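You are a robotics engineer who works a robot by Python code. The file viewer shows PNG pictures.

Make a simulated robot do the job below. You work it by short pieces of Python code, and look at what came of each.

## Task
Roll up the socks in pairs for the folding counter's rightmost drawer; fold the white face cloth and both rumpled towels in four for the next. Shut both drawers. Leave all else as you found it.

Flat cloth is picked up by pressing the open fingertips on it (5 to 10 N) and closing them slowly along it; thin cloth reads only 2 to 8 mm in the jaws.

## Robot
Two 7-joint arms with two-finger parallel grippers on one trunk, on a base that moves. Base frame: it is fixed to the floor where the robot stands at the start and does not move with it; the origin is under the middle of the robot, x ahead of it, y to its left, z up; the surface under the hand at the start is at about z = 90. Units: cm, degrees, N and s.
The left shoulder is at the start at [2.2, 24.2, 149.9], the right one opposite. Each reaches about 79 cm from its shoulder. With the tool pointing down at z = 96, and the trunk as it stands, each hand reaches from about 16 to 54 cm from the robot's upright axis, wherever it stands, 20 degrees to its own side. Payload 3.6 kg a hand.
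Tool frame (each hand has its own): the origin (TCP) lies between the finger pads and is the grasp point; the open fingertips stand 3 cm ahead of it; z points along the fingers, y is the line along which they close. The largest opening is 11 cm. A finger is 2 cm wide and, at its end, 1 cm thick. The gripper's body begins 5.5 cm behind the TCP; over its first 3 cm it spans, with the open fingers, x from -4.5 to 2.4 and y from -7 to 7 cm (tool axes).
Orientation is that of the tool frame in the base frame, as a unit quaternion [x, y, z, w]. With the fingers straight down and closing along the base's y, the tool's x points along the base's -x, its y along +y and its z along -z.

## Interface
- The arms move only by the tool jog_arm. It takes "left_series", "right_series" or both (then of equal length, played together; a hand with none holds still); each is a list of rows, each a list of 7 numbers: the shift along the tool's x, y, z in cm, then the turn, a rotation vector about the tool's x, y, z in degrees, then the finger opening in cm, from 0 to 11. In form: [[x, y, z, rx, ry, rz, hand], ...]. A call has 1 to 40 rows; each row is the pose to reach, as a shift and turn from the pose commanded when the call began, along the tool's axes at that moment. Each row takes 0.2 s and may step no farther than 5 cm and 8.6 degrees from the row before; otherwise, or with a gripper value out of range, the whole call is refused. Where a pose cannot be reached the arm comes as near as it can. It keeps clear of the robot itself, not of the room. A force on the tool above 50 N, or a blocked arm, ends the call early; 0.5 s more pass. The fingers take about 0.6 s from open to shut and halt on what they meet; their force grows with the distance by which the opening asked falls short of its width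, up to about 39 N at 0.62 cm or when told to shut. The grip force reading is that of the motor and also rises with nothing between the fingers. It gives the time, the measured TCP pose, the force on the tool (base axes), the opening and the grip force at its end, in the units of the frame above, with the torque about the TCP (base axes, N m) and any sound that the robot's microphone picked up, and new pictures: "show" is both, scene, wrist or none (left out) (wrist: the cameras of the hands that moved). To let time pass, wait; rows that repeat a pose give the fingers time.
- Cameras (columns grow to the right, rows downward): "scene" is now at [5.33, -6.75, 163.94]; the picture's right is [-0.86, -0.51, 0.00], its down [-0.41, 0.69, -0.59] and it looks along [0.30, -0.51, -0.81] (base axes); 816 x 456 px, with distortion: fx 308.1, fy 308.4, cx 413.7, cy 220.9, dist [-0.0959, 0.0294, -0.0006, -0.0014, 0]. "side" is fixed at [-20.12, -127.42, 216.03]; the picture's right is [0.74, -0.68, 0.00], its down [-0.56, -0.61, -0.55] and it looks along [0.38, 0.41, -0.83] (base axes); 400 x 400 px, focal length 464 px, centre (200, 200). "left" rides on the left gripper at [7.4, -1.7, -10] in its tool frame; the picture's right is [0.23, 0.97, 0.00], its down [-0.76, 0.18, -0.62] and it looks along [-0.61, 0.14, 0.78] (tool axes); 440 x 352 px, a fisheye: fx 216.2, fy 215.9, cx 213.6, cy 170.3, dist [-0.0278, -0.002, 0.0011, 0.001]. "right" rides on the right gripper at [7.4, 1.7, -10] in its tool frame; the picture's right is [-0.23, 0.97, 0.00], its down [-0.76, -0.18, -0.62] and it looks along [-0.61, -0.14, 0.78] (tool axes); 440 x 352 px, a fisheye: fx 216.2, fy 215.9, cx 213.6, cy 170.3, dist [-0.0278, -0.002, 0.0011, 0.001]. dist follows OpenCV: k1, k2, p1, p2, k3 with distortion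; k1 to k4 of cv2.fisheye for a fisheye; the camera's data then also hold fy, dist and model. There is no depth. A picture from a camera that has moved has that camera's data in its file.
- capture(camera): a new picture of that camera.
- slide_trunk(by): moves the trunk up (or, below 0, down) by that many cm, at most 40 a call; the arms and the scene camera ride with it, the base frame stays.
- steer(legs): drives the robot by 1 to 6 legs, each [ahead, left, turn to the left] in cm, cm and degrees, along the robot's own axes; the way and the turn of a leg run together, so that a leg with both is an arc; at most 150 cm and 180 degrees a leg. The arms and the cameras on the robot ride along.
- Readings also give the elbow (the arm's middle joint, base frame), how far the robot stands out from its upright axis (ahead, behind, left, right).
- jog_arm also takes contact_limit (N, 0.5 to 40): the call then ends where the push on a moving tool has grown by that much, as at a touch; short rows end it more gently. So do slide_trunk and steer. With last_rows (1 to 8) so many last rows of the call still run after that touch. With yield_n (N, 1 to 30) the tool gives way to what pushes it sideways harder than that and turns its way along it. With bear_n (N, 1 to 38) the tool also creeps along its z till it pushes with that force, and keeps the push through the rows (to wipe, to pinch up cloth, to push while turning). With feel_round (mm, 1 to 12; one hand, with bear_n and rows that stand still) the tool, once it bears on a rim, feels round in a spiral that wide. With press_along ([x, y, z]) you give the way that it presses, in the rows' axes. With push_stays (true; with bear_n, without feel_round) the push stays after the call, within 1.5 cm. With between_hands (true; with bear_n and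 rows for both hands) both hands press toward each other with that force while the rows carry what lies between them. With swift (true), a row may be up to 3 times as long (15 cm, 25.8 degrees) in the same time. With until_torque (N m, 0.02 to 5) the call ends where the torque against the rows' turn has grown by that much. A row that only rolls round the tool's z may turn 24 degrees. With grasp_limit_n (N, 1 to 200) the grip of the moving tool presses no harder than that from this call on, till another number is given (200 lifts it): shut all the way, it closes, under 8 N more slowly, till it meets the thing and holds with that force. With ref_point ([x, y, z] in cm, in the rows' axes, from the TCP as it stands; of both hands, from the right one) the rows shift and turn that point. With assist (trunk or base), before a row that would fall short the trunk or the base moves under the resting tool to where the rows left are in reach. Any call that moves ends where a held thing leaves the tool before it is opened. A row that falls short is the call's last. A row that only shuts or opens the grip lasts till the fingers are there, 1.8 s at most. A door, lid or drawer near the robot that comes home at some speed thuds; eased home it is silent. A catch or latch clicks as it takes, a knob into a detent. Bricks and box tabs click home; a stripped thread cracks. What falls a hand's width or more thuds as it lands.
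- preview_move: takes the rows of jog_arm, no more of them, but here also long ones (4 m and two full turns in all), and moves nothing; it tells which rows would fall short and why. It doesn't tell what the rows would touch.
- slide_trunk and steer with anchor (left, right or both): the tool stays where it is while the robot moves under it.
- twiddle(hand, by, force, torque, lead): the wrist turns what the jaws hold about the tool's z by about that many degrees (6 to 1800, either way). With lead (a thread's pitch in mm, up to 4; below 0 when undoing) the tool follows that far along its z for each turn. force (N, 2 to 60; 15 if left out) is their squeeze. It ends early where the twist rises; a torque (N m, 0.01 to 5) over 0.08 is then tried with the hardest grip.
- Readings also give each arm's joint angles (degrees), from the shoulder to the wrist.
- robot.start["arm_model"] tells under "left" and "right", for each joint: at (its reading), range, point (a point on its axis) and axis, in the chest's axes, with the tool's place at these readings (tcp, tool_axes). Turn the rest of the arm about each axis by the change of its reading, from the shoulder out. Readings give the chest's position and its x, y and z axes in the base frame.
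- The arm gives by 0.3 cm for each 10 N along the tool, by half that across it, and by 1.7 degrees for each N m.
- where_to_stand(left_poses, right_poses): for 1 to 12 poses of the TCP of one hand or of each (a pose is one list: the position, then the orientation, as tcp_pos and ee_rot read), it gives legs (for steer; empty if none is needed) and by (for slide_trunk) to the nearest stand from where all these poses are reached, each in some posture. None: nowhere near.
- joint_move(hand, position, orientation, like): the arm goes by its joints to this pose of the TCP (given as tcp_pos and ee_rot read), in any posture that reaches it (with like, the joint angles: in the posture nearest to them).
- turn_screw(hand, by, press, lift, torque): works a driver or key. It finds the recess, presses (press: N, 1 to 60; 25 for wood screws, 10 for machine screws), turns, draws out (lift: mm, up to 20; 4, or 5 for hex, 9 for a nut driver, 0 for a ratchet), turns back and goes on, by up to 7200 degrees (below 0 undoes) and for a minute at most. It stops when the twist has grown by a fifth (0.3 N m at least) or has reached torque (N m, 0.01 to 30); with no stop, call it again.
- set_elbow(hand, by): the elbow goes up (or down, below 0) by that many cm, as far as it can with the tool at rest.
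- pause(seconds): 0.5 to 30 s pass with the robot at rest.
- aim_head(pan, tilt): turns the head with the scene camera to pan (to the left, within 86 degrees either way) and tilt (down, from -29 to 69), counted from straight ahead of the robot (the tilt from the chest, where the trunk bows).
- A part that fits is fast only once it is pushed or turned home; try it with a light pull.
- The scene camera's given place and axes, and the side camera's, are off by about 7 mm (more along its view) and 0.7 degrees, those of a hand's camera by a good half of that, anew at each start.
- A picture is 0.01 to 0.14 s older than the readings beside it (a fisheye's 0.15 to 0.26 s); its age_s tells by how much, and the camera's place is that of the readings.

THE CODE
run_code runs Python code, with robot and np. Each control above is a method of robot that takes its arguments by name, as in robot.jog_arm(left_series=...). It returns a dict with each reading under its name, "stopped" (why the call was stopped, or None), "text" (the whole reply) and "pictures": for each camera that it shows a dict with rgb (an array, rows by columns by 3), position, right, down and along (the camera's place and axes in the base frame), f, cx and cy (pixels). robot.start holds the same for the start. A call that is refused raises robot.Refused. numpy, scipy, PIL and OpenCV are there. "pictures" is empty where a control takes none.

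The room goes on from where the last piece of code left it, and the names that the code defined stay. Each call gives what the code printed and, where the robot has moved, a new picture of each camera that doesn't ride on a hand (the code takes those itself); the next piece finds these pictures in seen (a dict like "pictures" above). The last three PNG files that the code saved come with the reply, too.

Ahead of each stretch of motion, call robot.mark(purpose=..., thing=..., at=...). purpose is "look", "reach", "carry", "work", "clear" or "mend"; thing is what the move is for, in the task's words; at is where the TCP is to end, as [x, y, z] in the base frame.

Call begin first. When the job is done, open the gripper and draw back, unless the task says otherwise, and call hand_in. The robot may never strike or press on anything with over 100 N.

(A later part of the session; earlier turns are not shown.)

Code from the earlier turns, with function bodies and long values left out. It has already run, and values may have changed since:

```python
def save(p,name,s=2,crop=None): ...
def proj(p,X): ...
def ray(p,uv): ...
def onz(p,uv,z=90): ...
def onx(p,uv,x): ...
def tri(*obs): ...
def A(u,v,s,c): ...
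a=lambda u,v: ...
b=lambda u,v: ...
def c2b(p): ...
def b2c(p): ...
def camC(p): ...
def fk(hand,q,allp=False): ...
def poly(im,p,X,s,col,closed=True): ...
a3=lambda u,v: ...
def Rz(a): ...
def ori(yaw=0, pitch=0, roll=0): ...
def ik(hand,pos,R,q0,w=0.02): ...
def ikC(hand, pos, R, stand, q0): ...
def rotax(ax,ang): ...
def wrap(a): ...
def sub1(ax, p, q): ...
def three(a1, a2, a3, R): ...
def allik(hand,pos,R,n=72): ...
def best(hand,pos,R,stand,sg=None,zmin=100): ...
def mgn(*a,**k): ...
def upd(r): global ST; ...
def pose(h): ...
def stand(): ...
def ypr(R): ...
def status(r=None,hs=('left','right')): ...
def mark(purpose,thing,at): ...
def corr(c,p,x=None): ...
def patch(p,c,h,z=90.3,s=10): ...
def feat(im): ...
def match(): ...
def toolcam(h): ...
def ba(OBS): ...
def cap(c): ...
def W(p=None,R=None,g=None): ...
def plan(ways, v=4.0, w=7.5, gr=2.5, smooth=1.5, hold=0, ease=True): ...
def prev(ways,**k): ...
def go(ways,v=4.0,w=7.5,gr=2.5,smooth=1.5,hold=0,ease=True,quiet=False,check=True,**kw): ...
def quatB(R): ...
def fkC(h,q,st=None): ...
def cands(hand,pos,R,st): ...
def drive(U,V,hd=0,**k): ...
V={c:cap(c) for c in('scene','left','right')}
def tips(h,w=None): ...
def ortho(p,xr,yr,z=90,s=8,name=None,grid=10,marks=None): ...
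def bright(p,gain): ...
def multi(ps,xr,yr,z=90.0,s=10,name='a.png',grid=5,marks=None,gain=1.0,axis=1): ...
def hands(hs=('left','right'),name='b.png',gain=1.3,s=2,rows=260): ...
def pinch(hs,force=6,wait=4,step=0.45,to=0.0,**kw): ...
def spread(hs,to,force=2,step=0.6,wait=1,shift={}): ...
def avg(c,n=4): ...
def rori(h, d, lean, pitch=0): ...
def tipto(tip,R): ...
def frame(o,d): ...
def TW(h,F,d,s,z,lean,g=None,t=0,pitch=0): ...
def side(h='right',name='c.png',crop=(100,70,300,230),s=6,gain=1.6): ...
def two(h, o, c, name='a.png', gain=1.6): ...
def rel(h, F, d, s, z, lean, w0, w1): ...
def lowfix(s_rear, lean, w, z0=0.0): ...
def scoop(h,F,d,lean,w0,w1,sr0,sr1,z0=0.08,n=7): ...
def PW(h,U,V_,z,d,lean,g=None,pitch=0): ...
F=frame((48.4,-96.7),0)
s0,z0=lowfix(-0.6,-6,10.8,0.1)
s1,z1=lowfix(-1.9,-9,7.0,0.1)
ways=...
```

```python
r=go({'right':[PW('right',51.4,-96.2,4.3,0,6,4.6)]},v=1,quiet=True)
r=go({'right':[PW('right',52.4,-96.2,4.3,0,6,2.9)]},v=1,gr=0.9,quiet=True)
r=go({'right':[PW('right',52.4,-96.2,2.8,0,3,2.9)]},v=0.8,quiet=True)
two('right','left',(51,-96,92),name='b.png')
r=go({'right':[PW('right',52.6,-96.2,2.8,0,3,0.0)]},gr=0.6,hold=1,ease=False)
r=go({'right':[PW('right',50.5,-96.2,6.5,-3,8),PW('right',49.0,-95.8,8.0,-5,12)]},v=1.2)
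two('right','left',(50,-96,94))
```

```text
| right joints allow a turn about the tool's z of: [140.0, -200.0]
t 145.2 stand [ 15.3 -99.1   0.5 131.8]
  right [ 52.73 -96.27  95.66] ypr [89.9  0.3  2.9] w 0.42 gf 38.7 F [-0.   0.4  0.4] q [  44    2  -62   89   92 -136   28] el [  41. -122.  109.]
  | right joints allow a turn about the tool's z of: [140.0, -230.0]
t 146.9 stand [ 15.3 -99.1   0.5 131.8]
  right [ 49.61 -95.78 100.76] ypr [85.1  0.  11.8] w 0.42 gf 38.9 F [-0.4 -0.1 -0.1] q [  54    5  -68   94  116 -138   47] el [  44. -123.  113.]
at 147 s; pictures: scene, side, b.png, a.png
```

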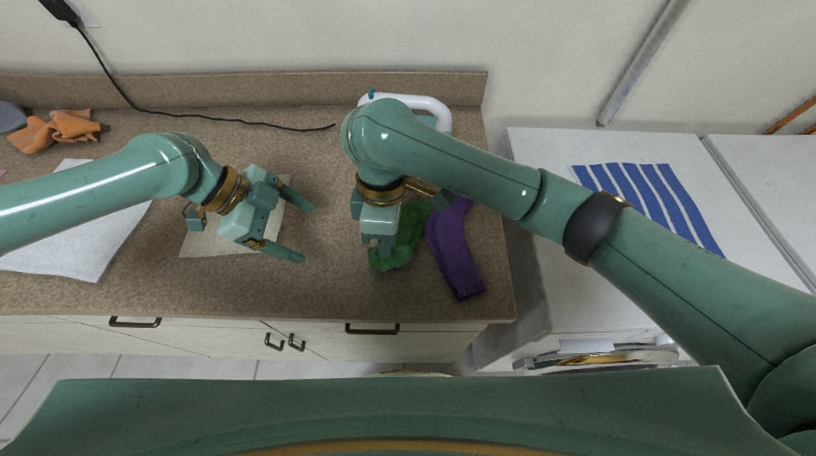

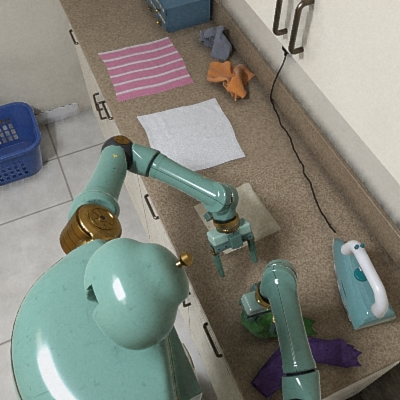

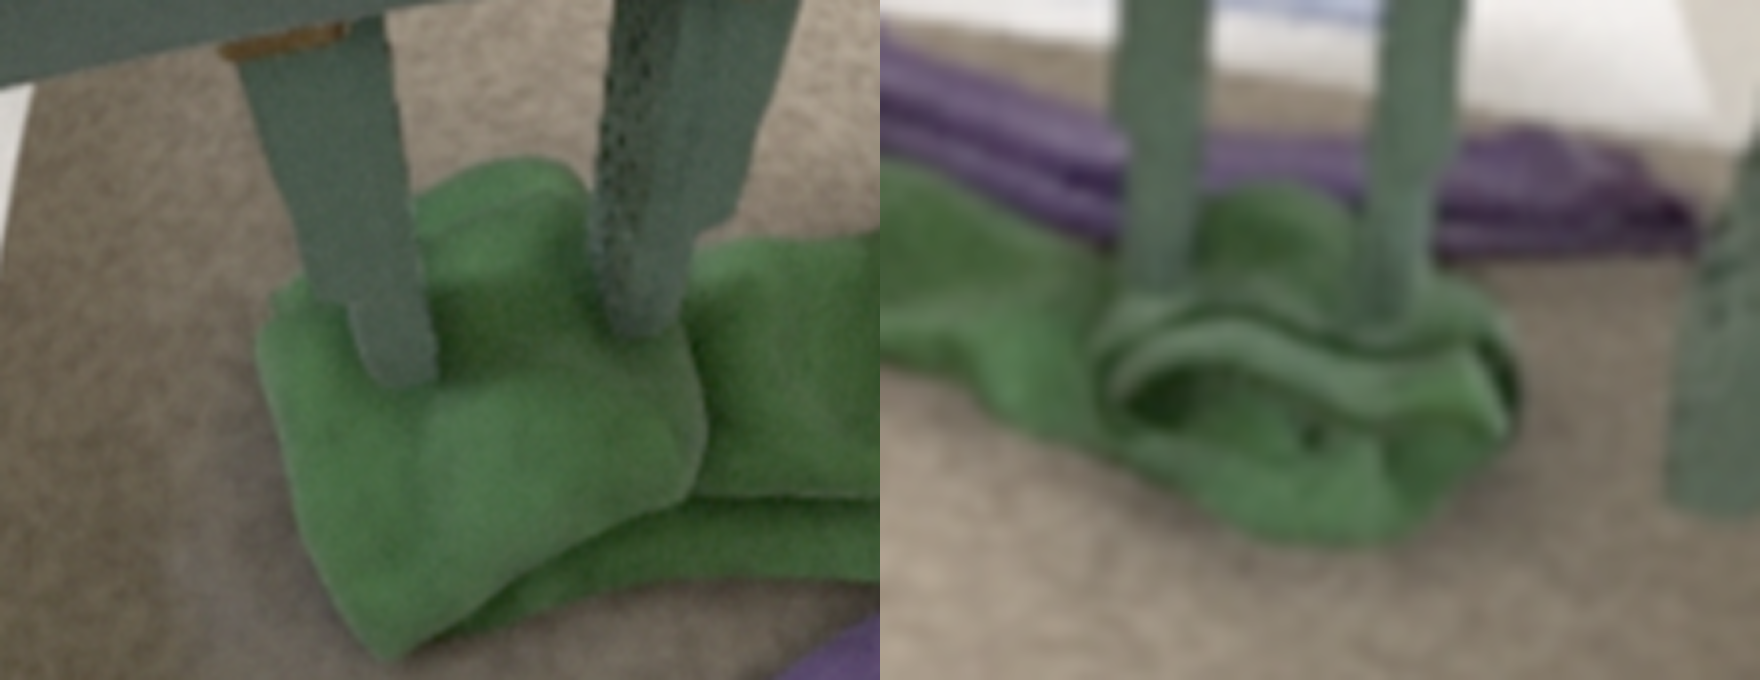

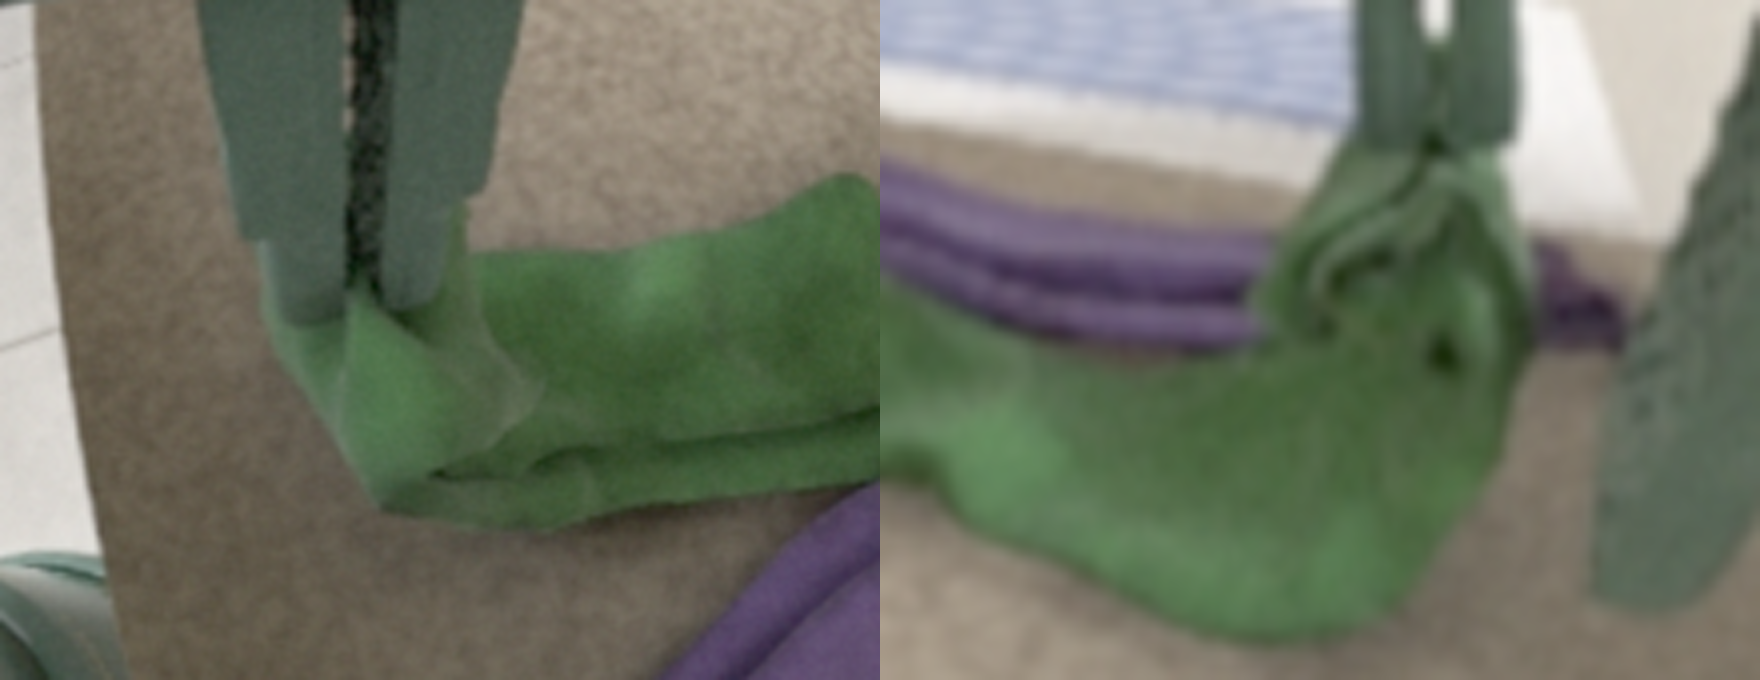

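```python
ways={'right':[PW('right',46.8,-95.2,6.0,-8,8),PW('right',46.0,-95.0,4.0,-10,10),PW('right',48.2,-95.4,3.7,-12,30),PW('right',50.2,-95.9,2.4,-12,47)]}
mark('work','green socks',ways['right'][-1][0])
r=go(ways,v=1.1)
two('right','left',(49,-96,92))
```

```text
| right joints allow a turn about the tool's z of: [170.0, -210.0]
t 150.2 stand [ 15.3 -99.1   0.5 131.9]
  right [ 52.31 -96.4   94.3 ] ypr [78.3 -0.2 46.8] w 0.36 gf 38.8 F [0.2 0.7 0. ] q [  54   -6  -60   44  133 -140   23] el [  44. -117.  114.]
at 150 s; pictures: scene, side, a.png
```

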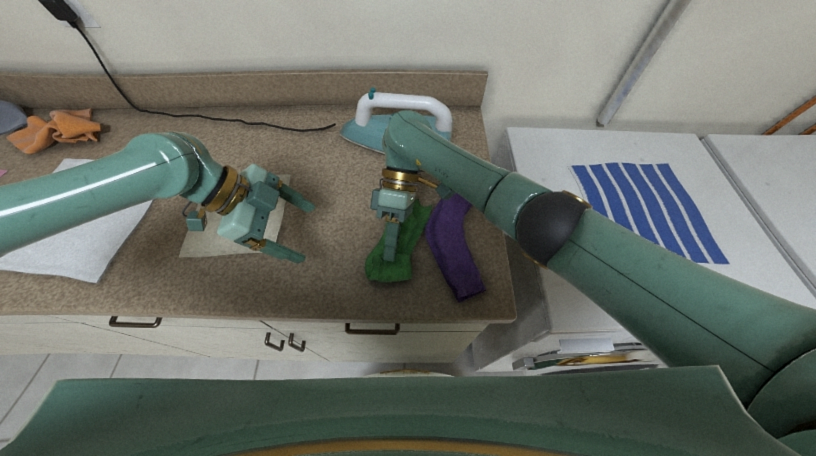

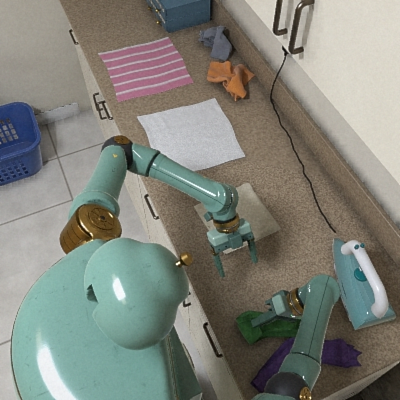

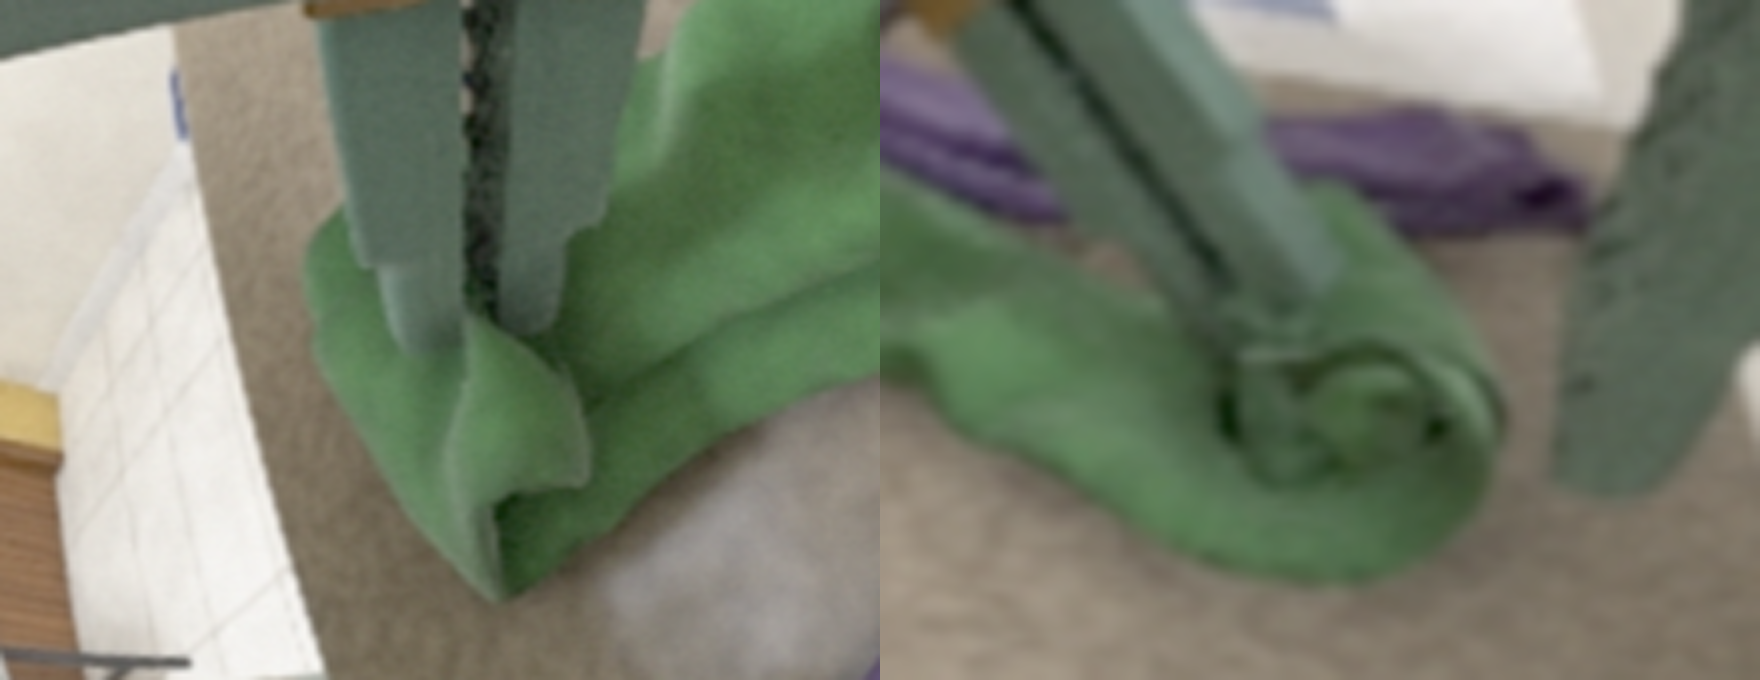

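```python
def letgo(h,U,V_,z,d,lean,w0,w1=2.6,lean1=25,dz=-0.3,ds=0.0):
    # (U,V,z): centre of the tips now; the rear pad edge stays
    F=frame((U,V_),d);a_=np.radians(lean);sr=-w0/2*np.cos(a_);zr=z+w0/2*np.sin(a_);ws=[]
    for k in(0.33,0.67,1):
        w=w0+(w1-w0)*k;l=lean+(lean1-lean)*k;b_=np.radians(l)
        ws.append(TW(h,F,d,sr+ds*k+w/2*np.cos(b_),zr+dz*k-w/2*np.sin(b_),l,w))
    r=go({h:ws},v=0.6,w=5,gr=0.6,ease=False,smooth=0,quiet=True,hold=1)
    return F,sr+ds+w1/2*np.cos(b_),zr+dz-w1/2*np.sin(b_)
F,s_,z_=letgo('right',50.2,-95.9,2.4,-12,47,0.4,dz=-0.25,ds=0.3)
two('right','left',(49,-96,92),name='c.png')
r=go({'right':[TW('right',F,-12,s_+0.7,z_+2.2,22),TW('right',F,-12,-1.5,6,-5,5)]},v=1.3)
two('right','left',(49,-96,92))
multi([V['right'],cap('scene')],(40,68),(-110,-86),91.5,22,'b.png',gain=1.5,marks=tips('right'))
```

```text
| right joints allow a turn about the tool's z of: [110.0, -230.0]
t 153.9 stand [ 15.3 -99.1   0.5 131.8]
  right [ 48.48 -95.61  98.8 ] ypr [78.1  0.1 -4.8] w 5.1 gf 0.0 F [-0.1 -0.   0.2] q [  52    6  -75  104   96 -136   59] el [  43. -123.  112.]
at 154 s; pictures: scene, side, c.png, a.png, b.png
```

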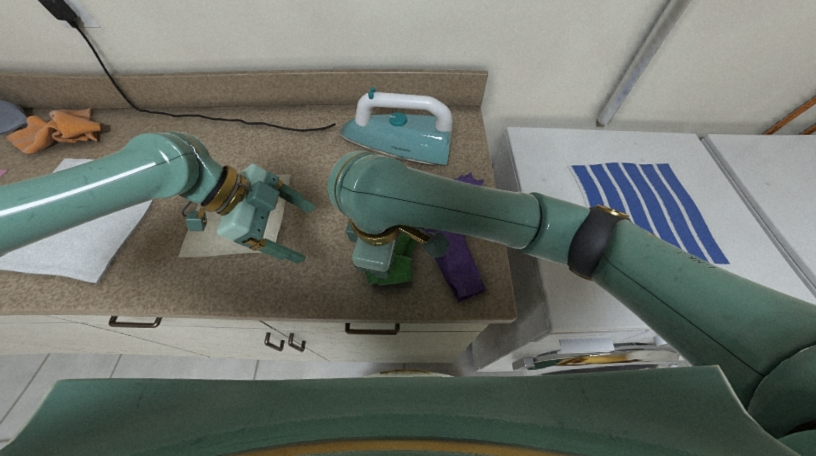

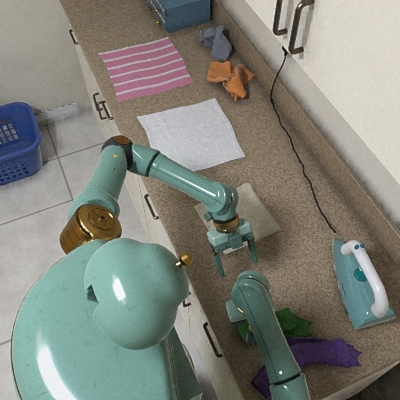

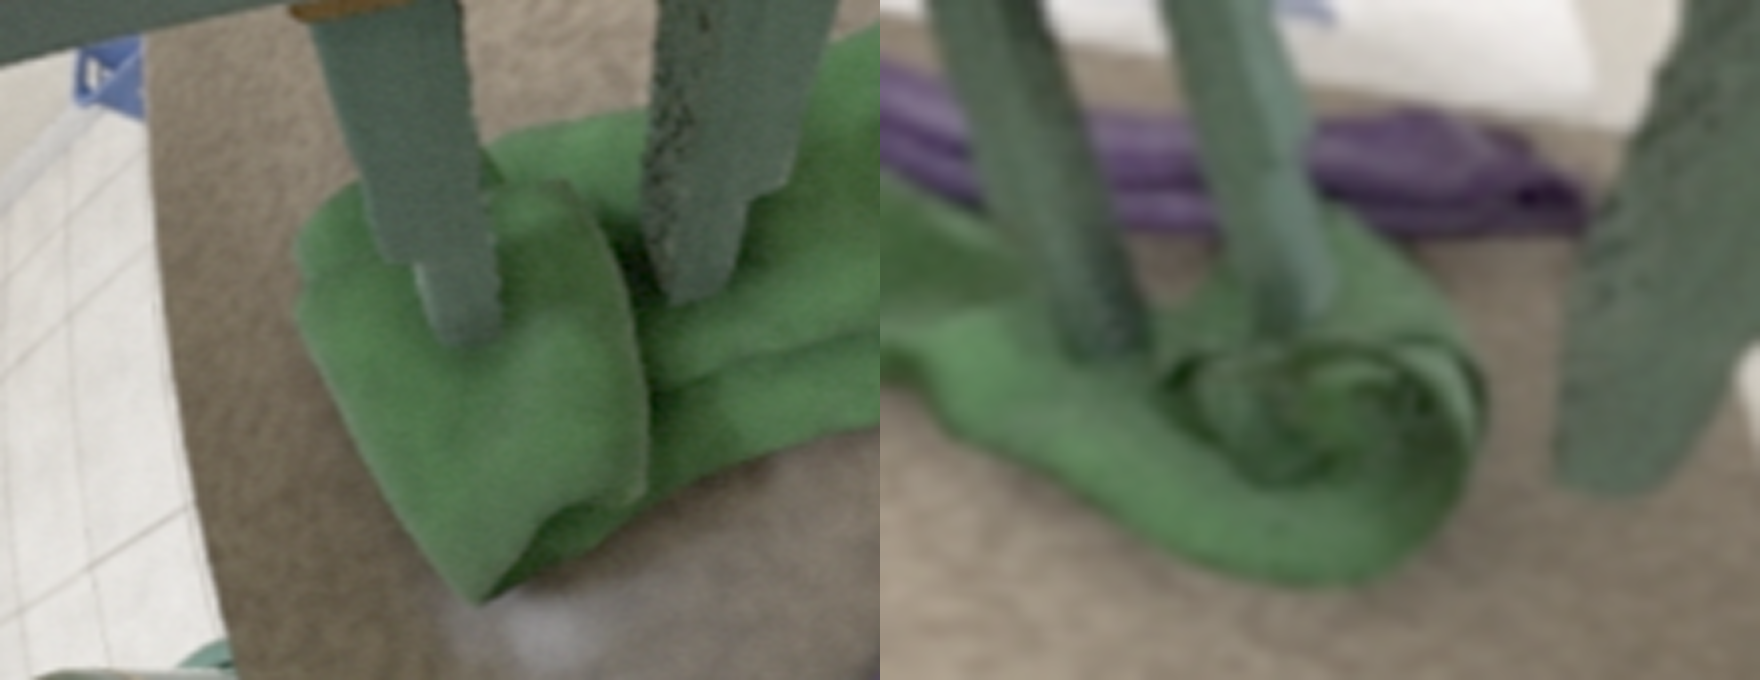

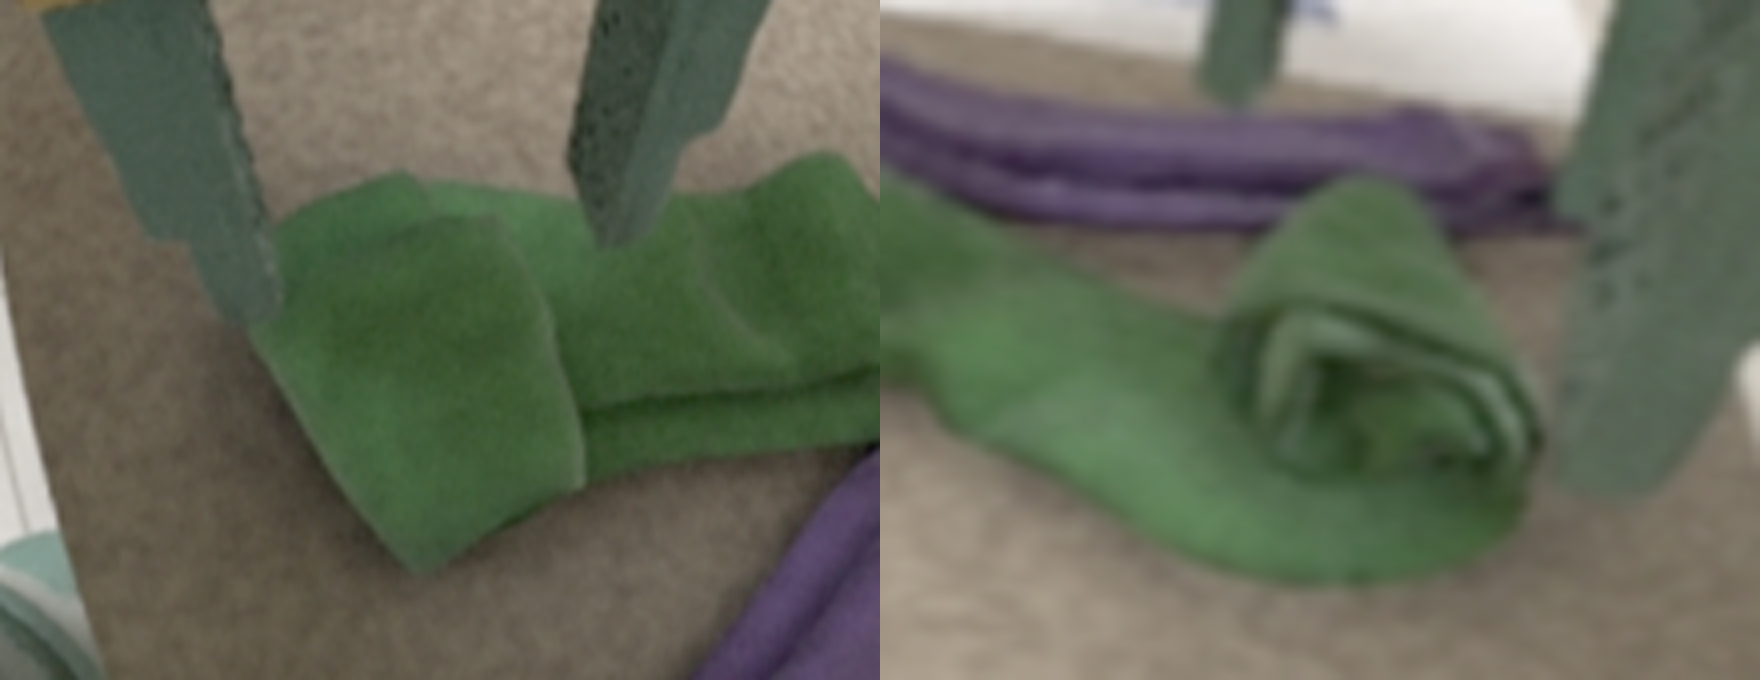

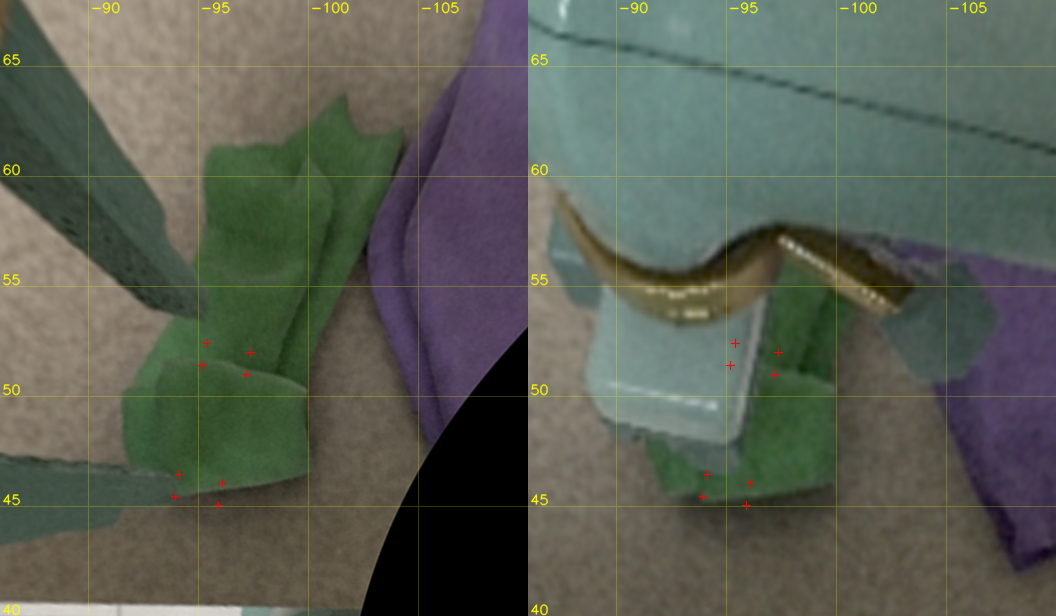

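```python
F=frame((45.8,-95.8),-2)
s0,z0=lowfix(-0.5,-33,6.0)
mark('work','green socks',(53.5,-97.8,94))
r=go({'right':[TW('right',F,-2,s0-0.8,z0+2.6,-30,6.0),TW('right',F,-2,s0,z0+0.2,-33,6.0)]},v=1.5,quiet=True)
two('right','left',(48,-96,92),name='c.png')
s2,z2=scoop('right',F,-2,-33,6.0,1.6,-0.5,1.6,z0=0.08)
two('right','left',(48,-96,92))
```

```text
| left_mean force: [0.99, -0.22, -0.52]
  | right_mean force: [0.03, 0.12, 3.59]
  | right joints allow a turn about the tool's z of: [50.0, -200.0]
t 159.7 stand [ 15.3 -99.1   0.5 131.9]
  right [ 46.39 -95.79  93.51] ypr [ 88.   -0.1 -33.7] w 0.9 gf 33.5 F [ 0.3 -0.   3.8] q [  23    5  -74  110   33 -128   29] el [  31. -123.  103.]
at 160 s; pictures: scene, side, c.png, a.png
```

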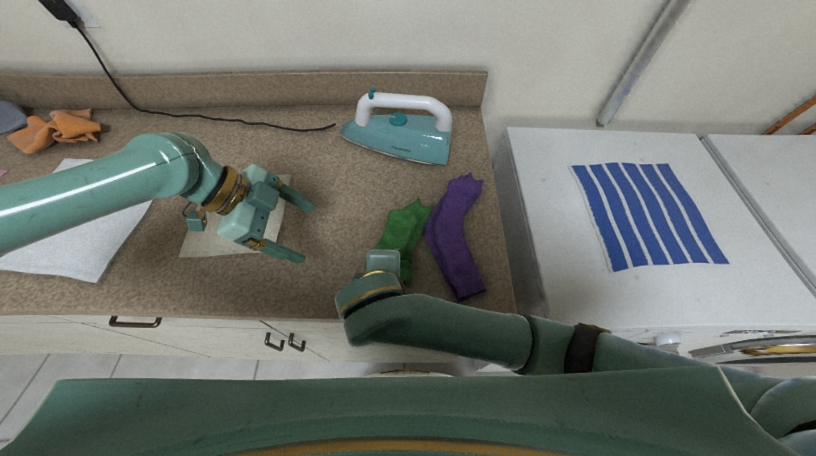

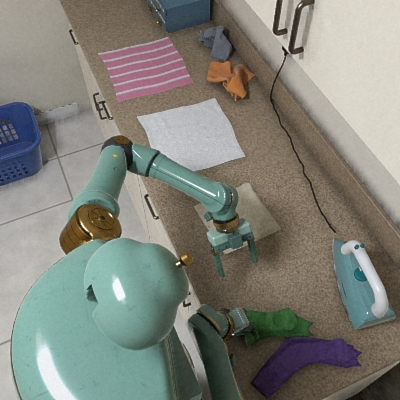

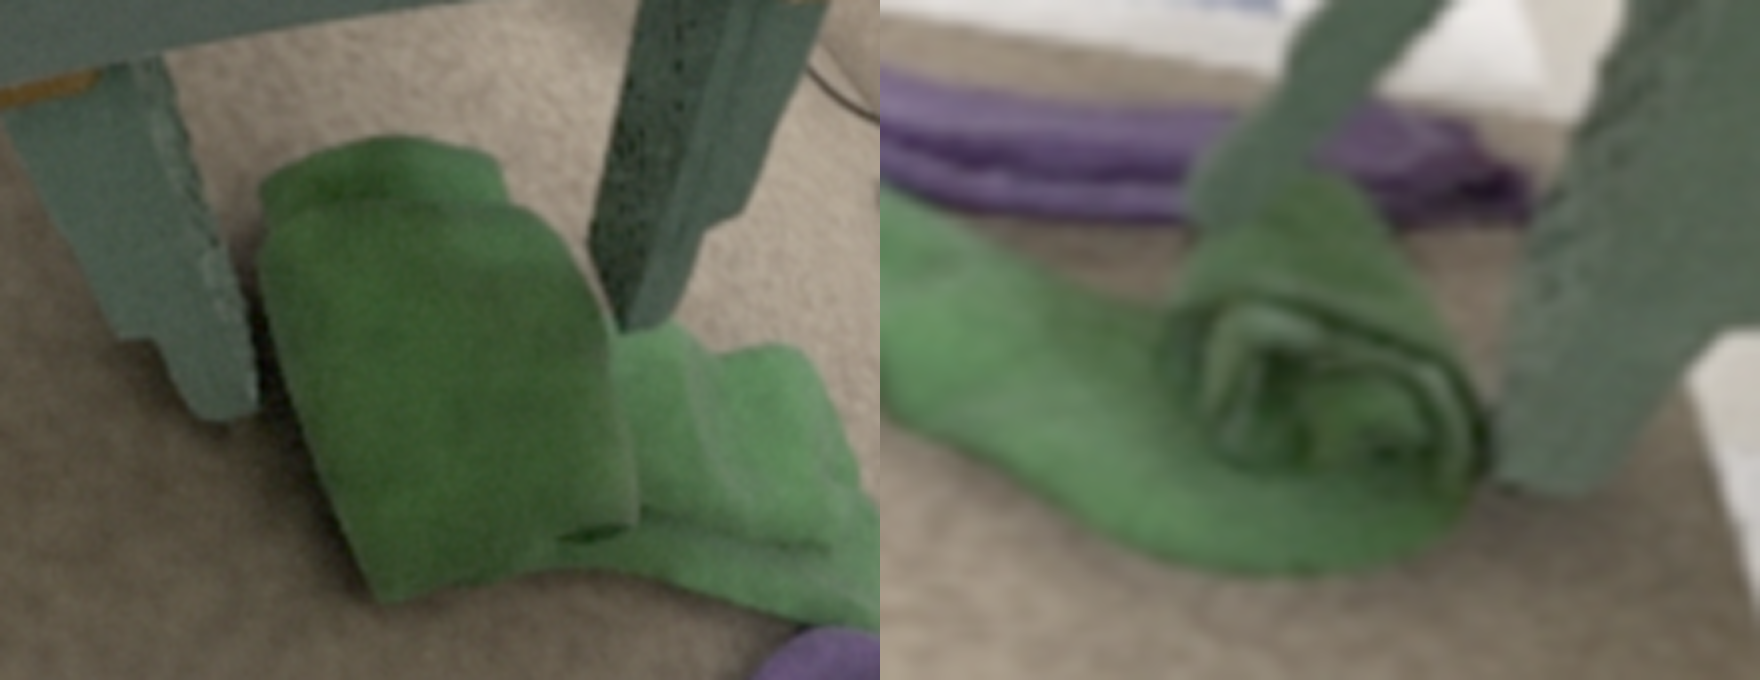

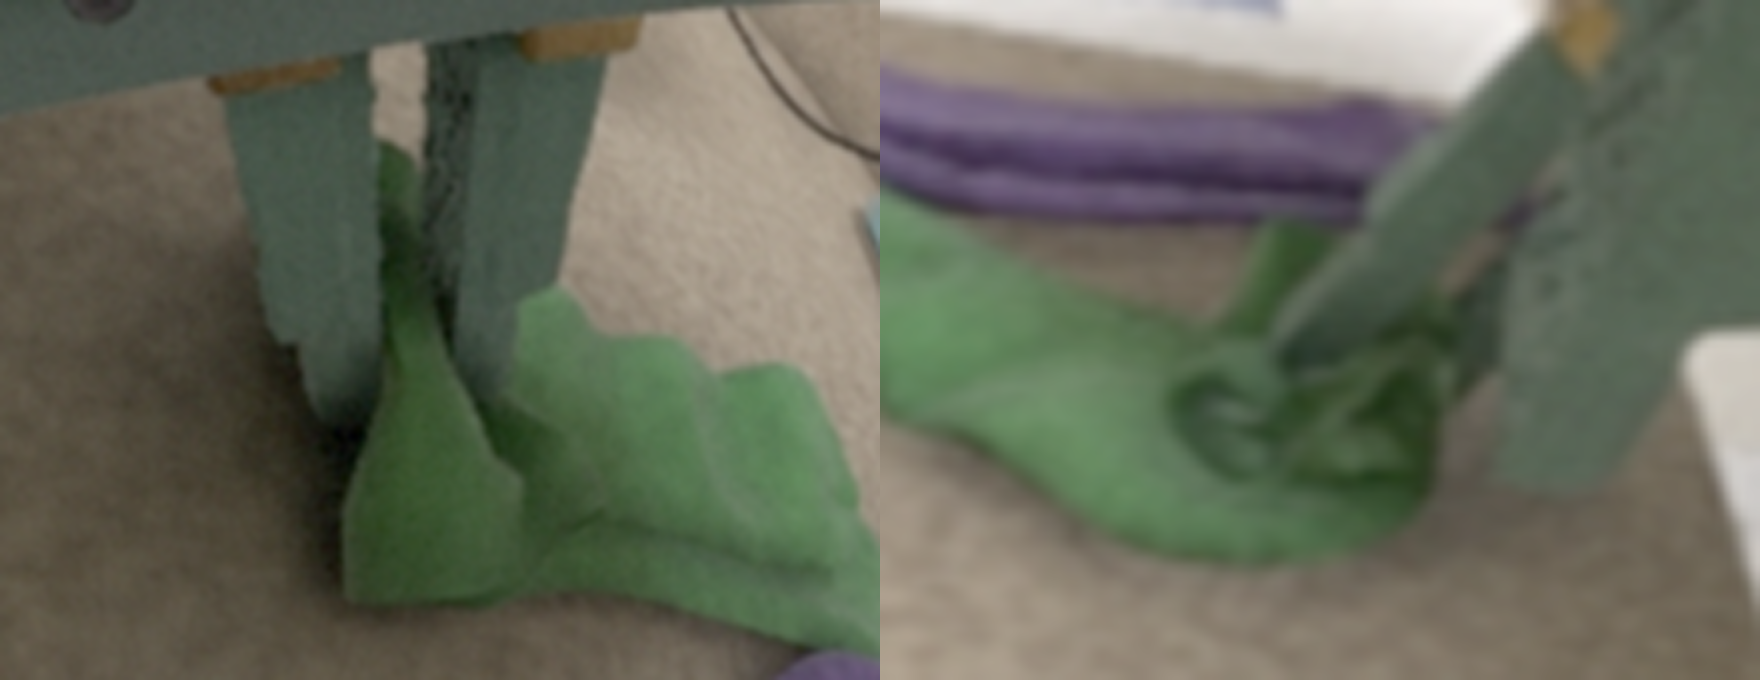

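```python
mark('mend','green socks',(58,-95,113))
ways={'right':[PW('right',49,-96,6,-5,-15),PW('right',54,-96,14,-8,0),PW('right',57.5,-95.5,20,-10,0)]}
r=prev(ways)
r=go(ways,v=2.5)
two('right','left',(57,-96,99))
```

```text
9 rows: every row is in reach
  | right joints allow a turn about the tool's z of: [180.0, -240.0]
t 163.3 stand [ 15.3 -99.1   0.5 131.8]
  right [ 57.68 -95.61 112.67] ypr [80.3  0.2  0.7] w 0.87 gf 31.8 F [ 0.2  0.1 -0.3] q [  82    6  -76   88  124 -127   45] el [  50. -123.  126.]
at 164 s; pictures: scene, side, a.png
```

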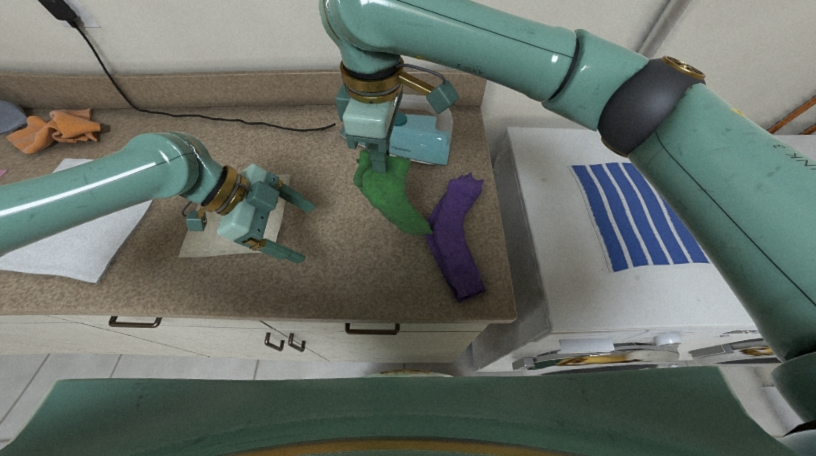

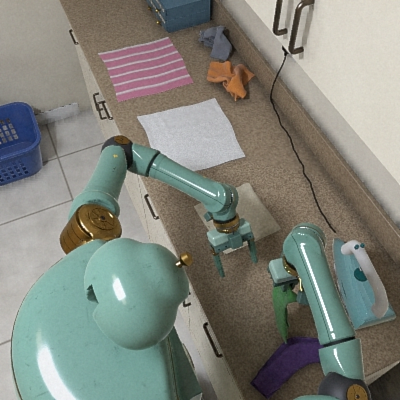

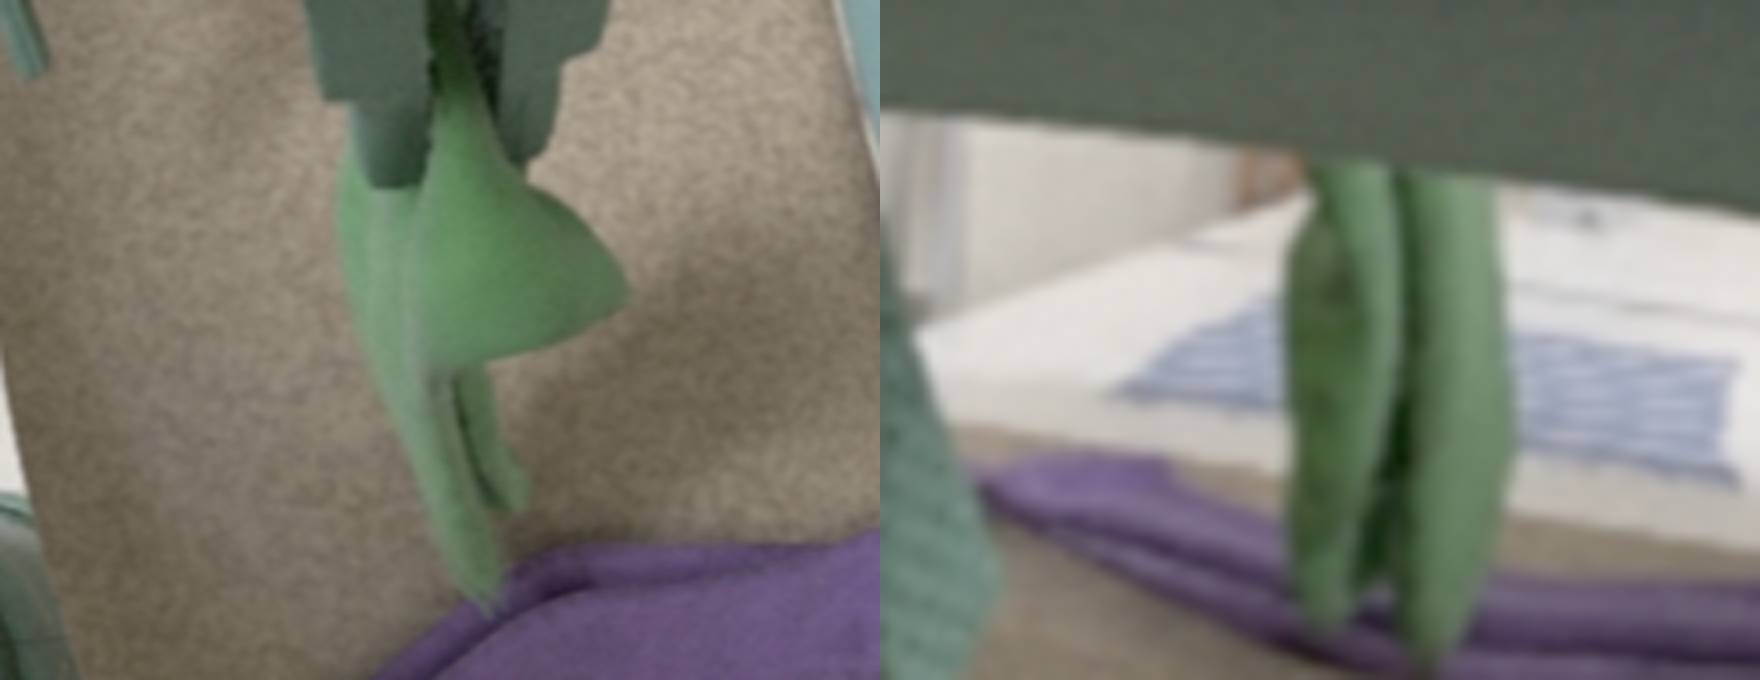

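```python
mark('work','green socks',(52.5,-94,94))
ways={'right':[PW('right',62,-94.5,19,8,0),PW('right',60,-94,16.5,10,0),PW('right',55,-93.5,13,10,0),PW('right',49.5,-92.8,8,10,0),PW('right',46.3,-92.3,3.6,6,5),PW('right',48.4,-92.8,3.5,-2,29),PW('right',50.3,-93.4,2.3,-10,47)]}
r=prev(ways)
r=go(ways,v=1.8)
two('right','left',(50,-93,92))
multi([V['right'],cap('scene')],(40,68),(-110,-86),91.5,22,'b.png',gain=1.5,marks=tips('right'))
```

```text
16 rows: every row is in reach
  | right joints allow a turn about the tool's z of: [170.0, -190.0]
t 169.7 stand [ 15.3 -99.1   0.5 131.8]
  right [ 52.57 -93.82  94.1 ] ypr [79.8  0.1 46.9] w 0.84 gf 31.1 F [ 0.1  0.3 -0.3] q [  60  -12  -72   31  137 -130   11] el [  45. -113.  116.]
at 170 s; pictures: scene, side, a.png, b.png
```

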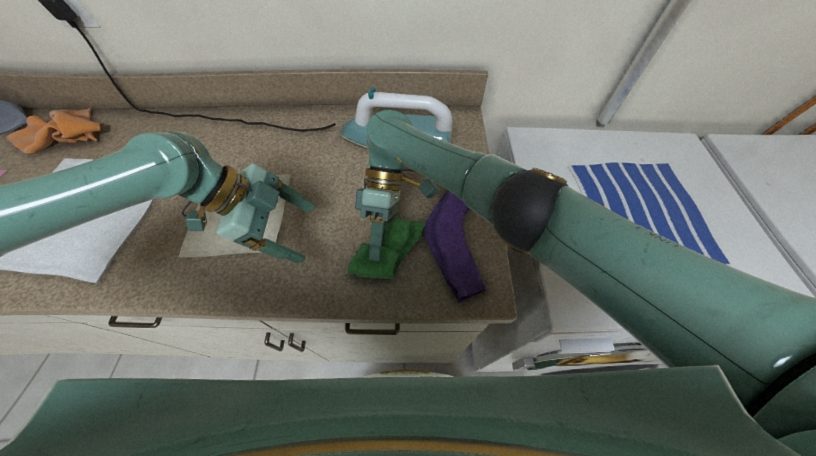

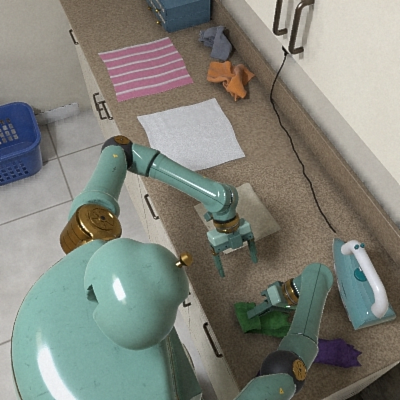

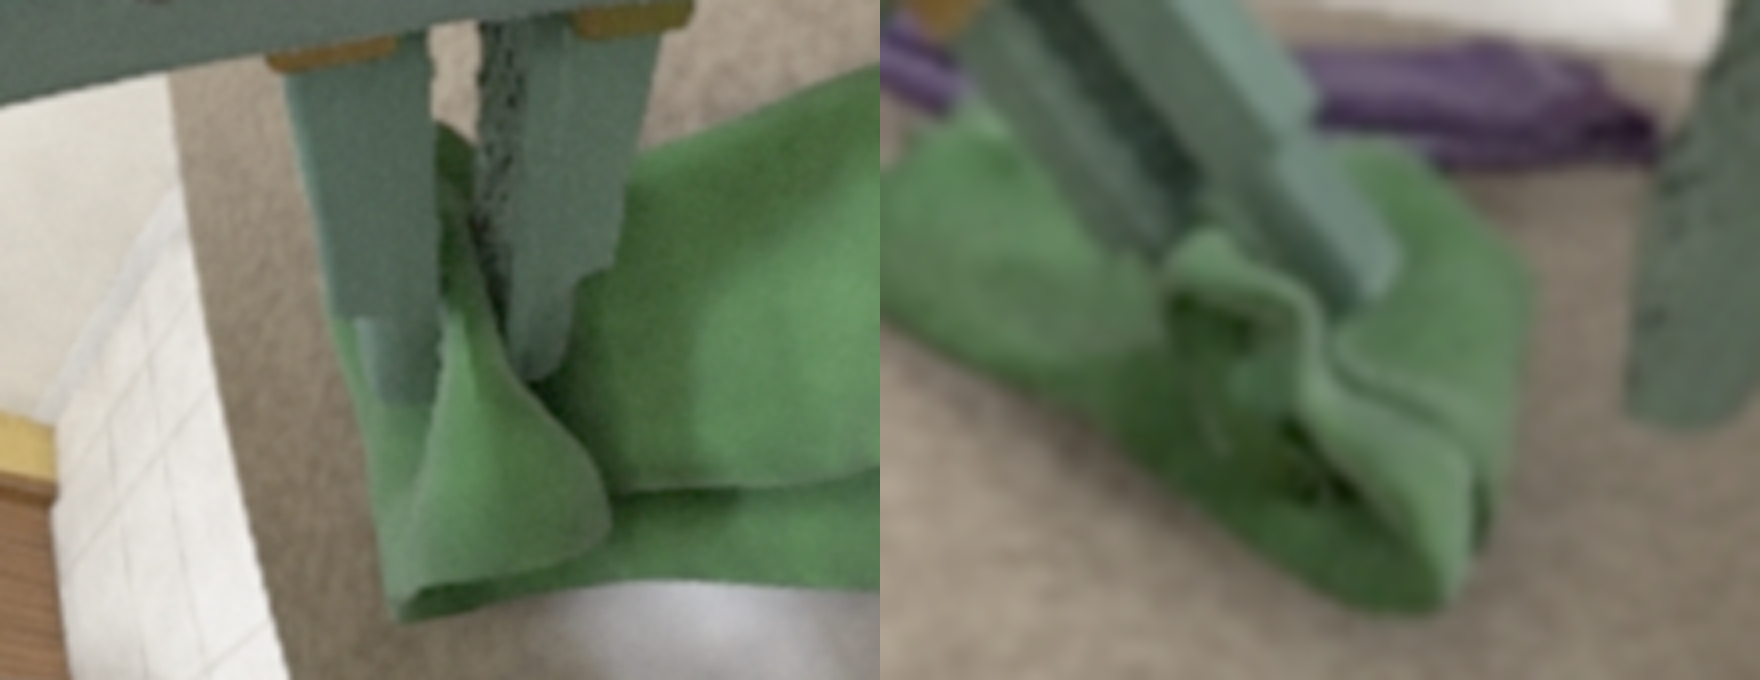

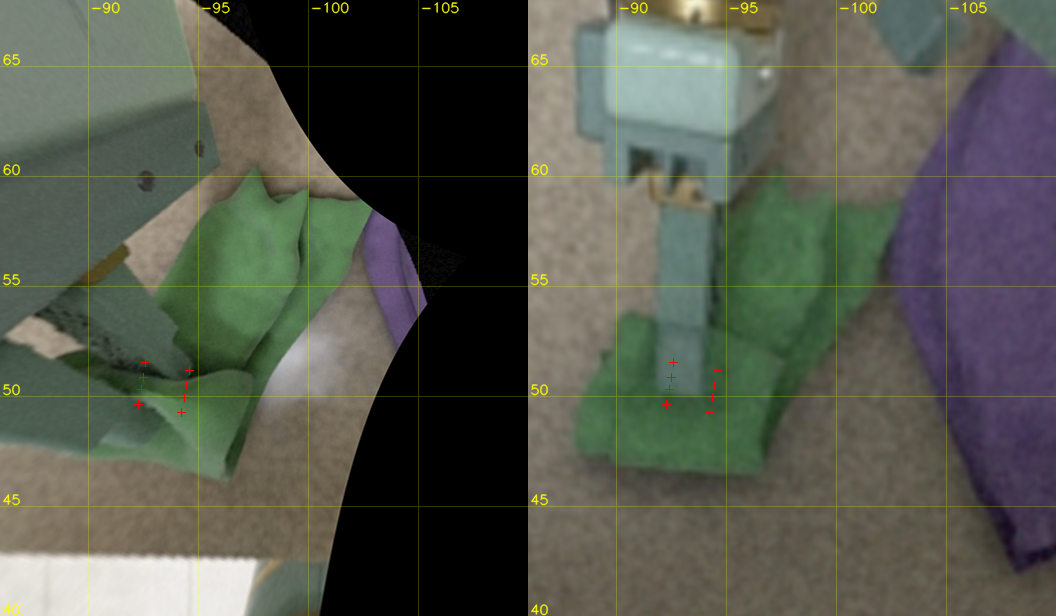

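```python
r=go({'right':[PW('right',50.1,-94.0,2.15,-17,47)]},v=0.7,w=4,quiet=True)
F,s_,z_=letgo('right',50.1,-94.0,2.15,-17,47,0.85,w1=3.0,lean1=25,dz=-0.15,ds=0.2)
r=go({'right':[TW('right',F,-17,s_+0.9,z_+2.4,22),TW('right',F,-17,-1.0,6.3,-5,5.5)]},v=1.3)
two('right','left',(49,-94,92))
multi([V['right'],cap('scene')],(40,68),(-108,-84),91.5,22,'b.png',gain=1.5,marks=tips('right'))
```

```text
| right joints allow a turn about the tool's z of: [110.0, -240.0]
t 175.3 stand [ 15.3 -99.1   0.5 131.8]
  right [ 48.96 -93.66  99.1 ] ypr [72.7  0.1 -4.7] w 5.6 gf 0.1 F [-0.2  0.   0. ] q [  65    4  -88  100   98 -118   61] el [  47. -122.  117.]
at 175 s; pictures: scene, side, a.png, b.png
```

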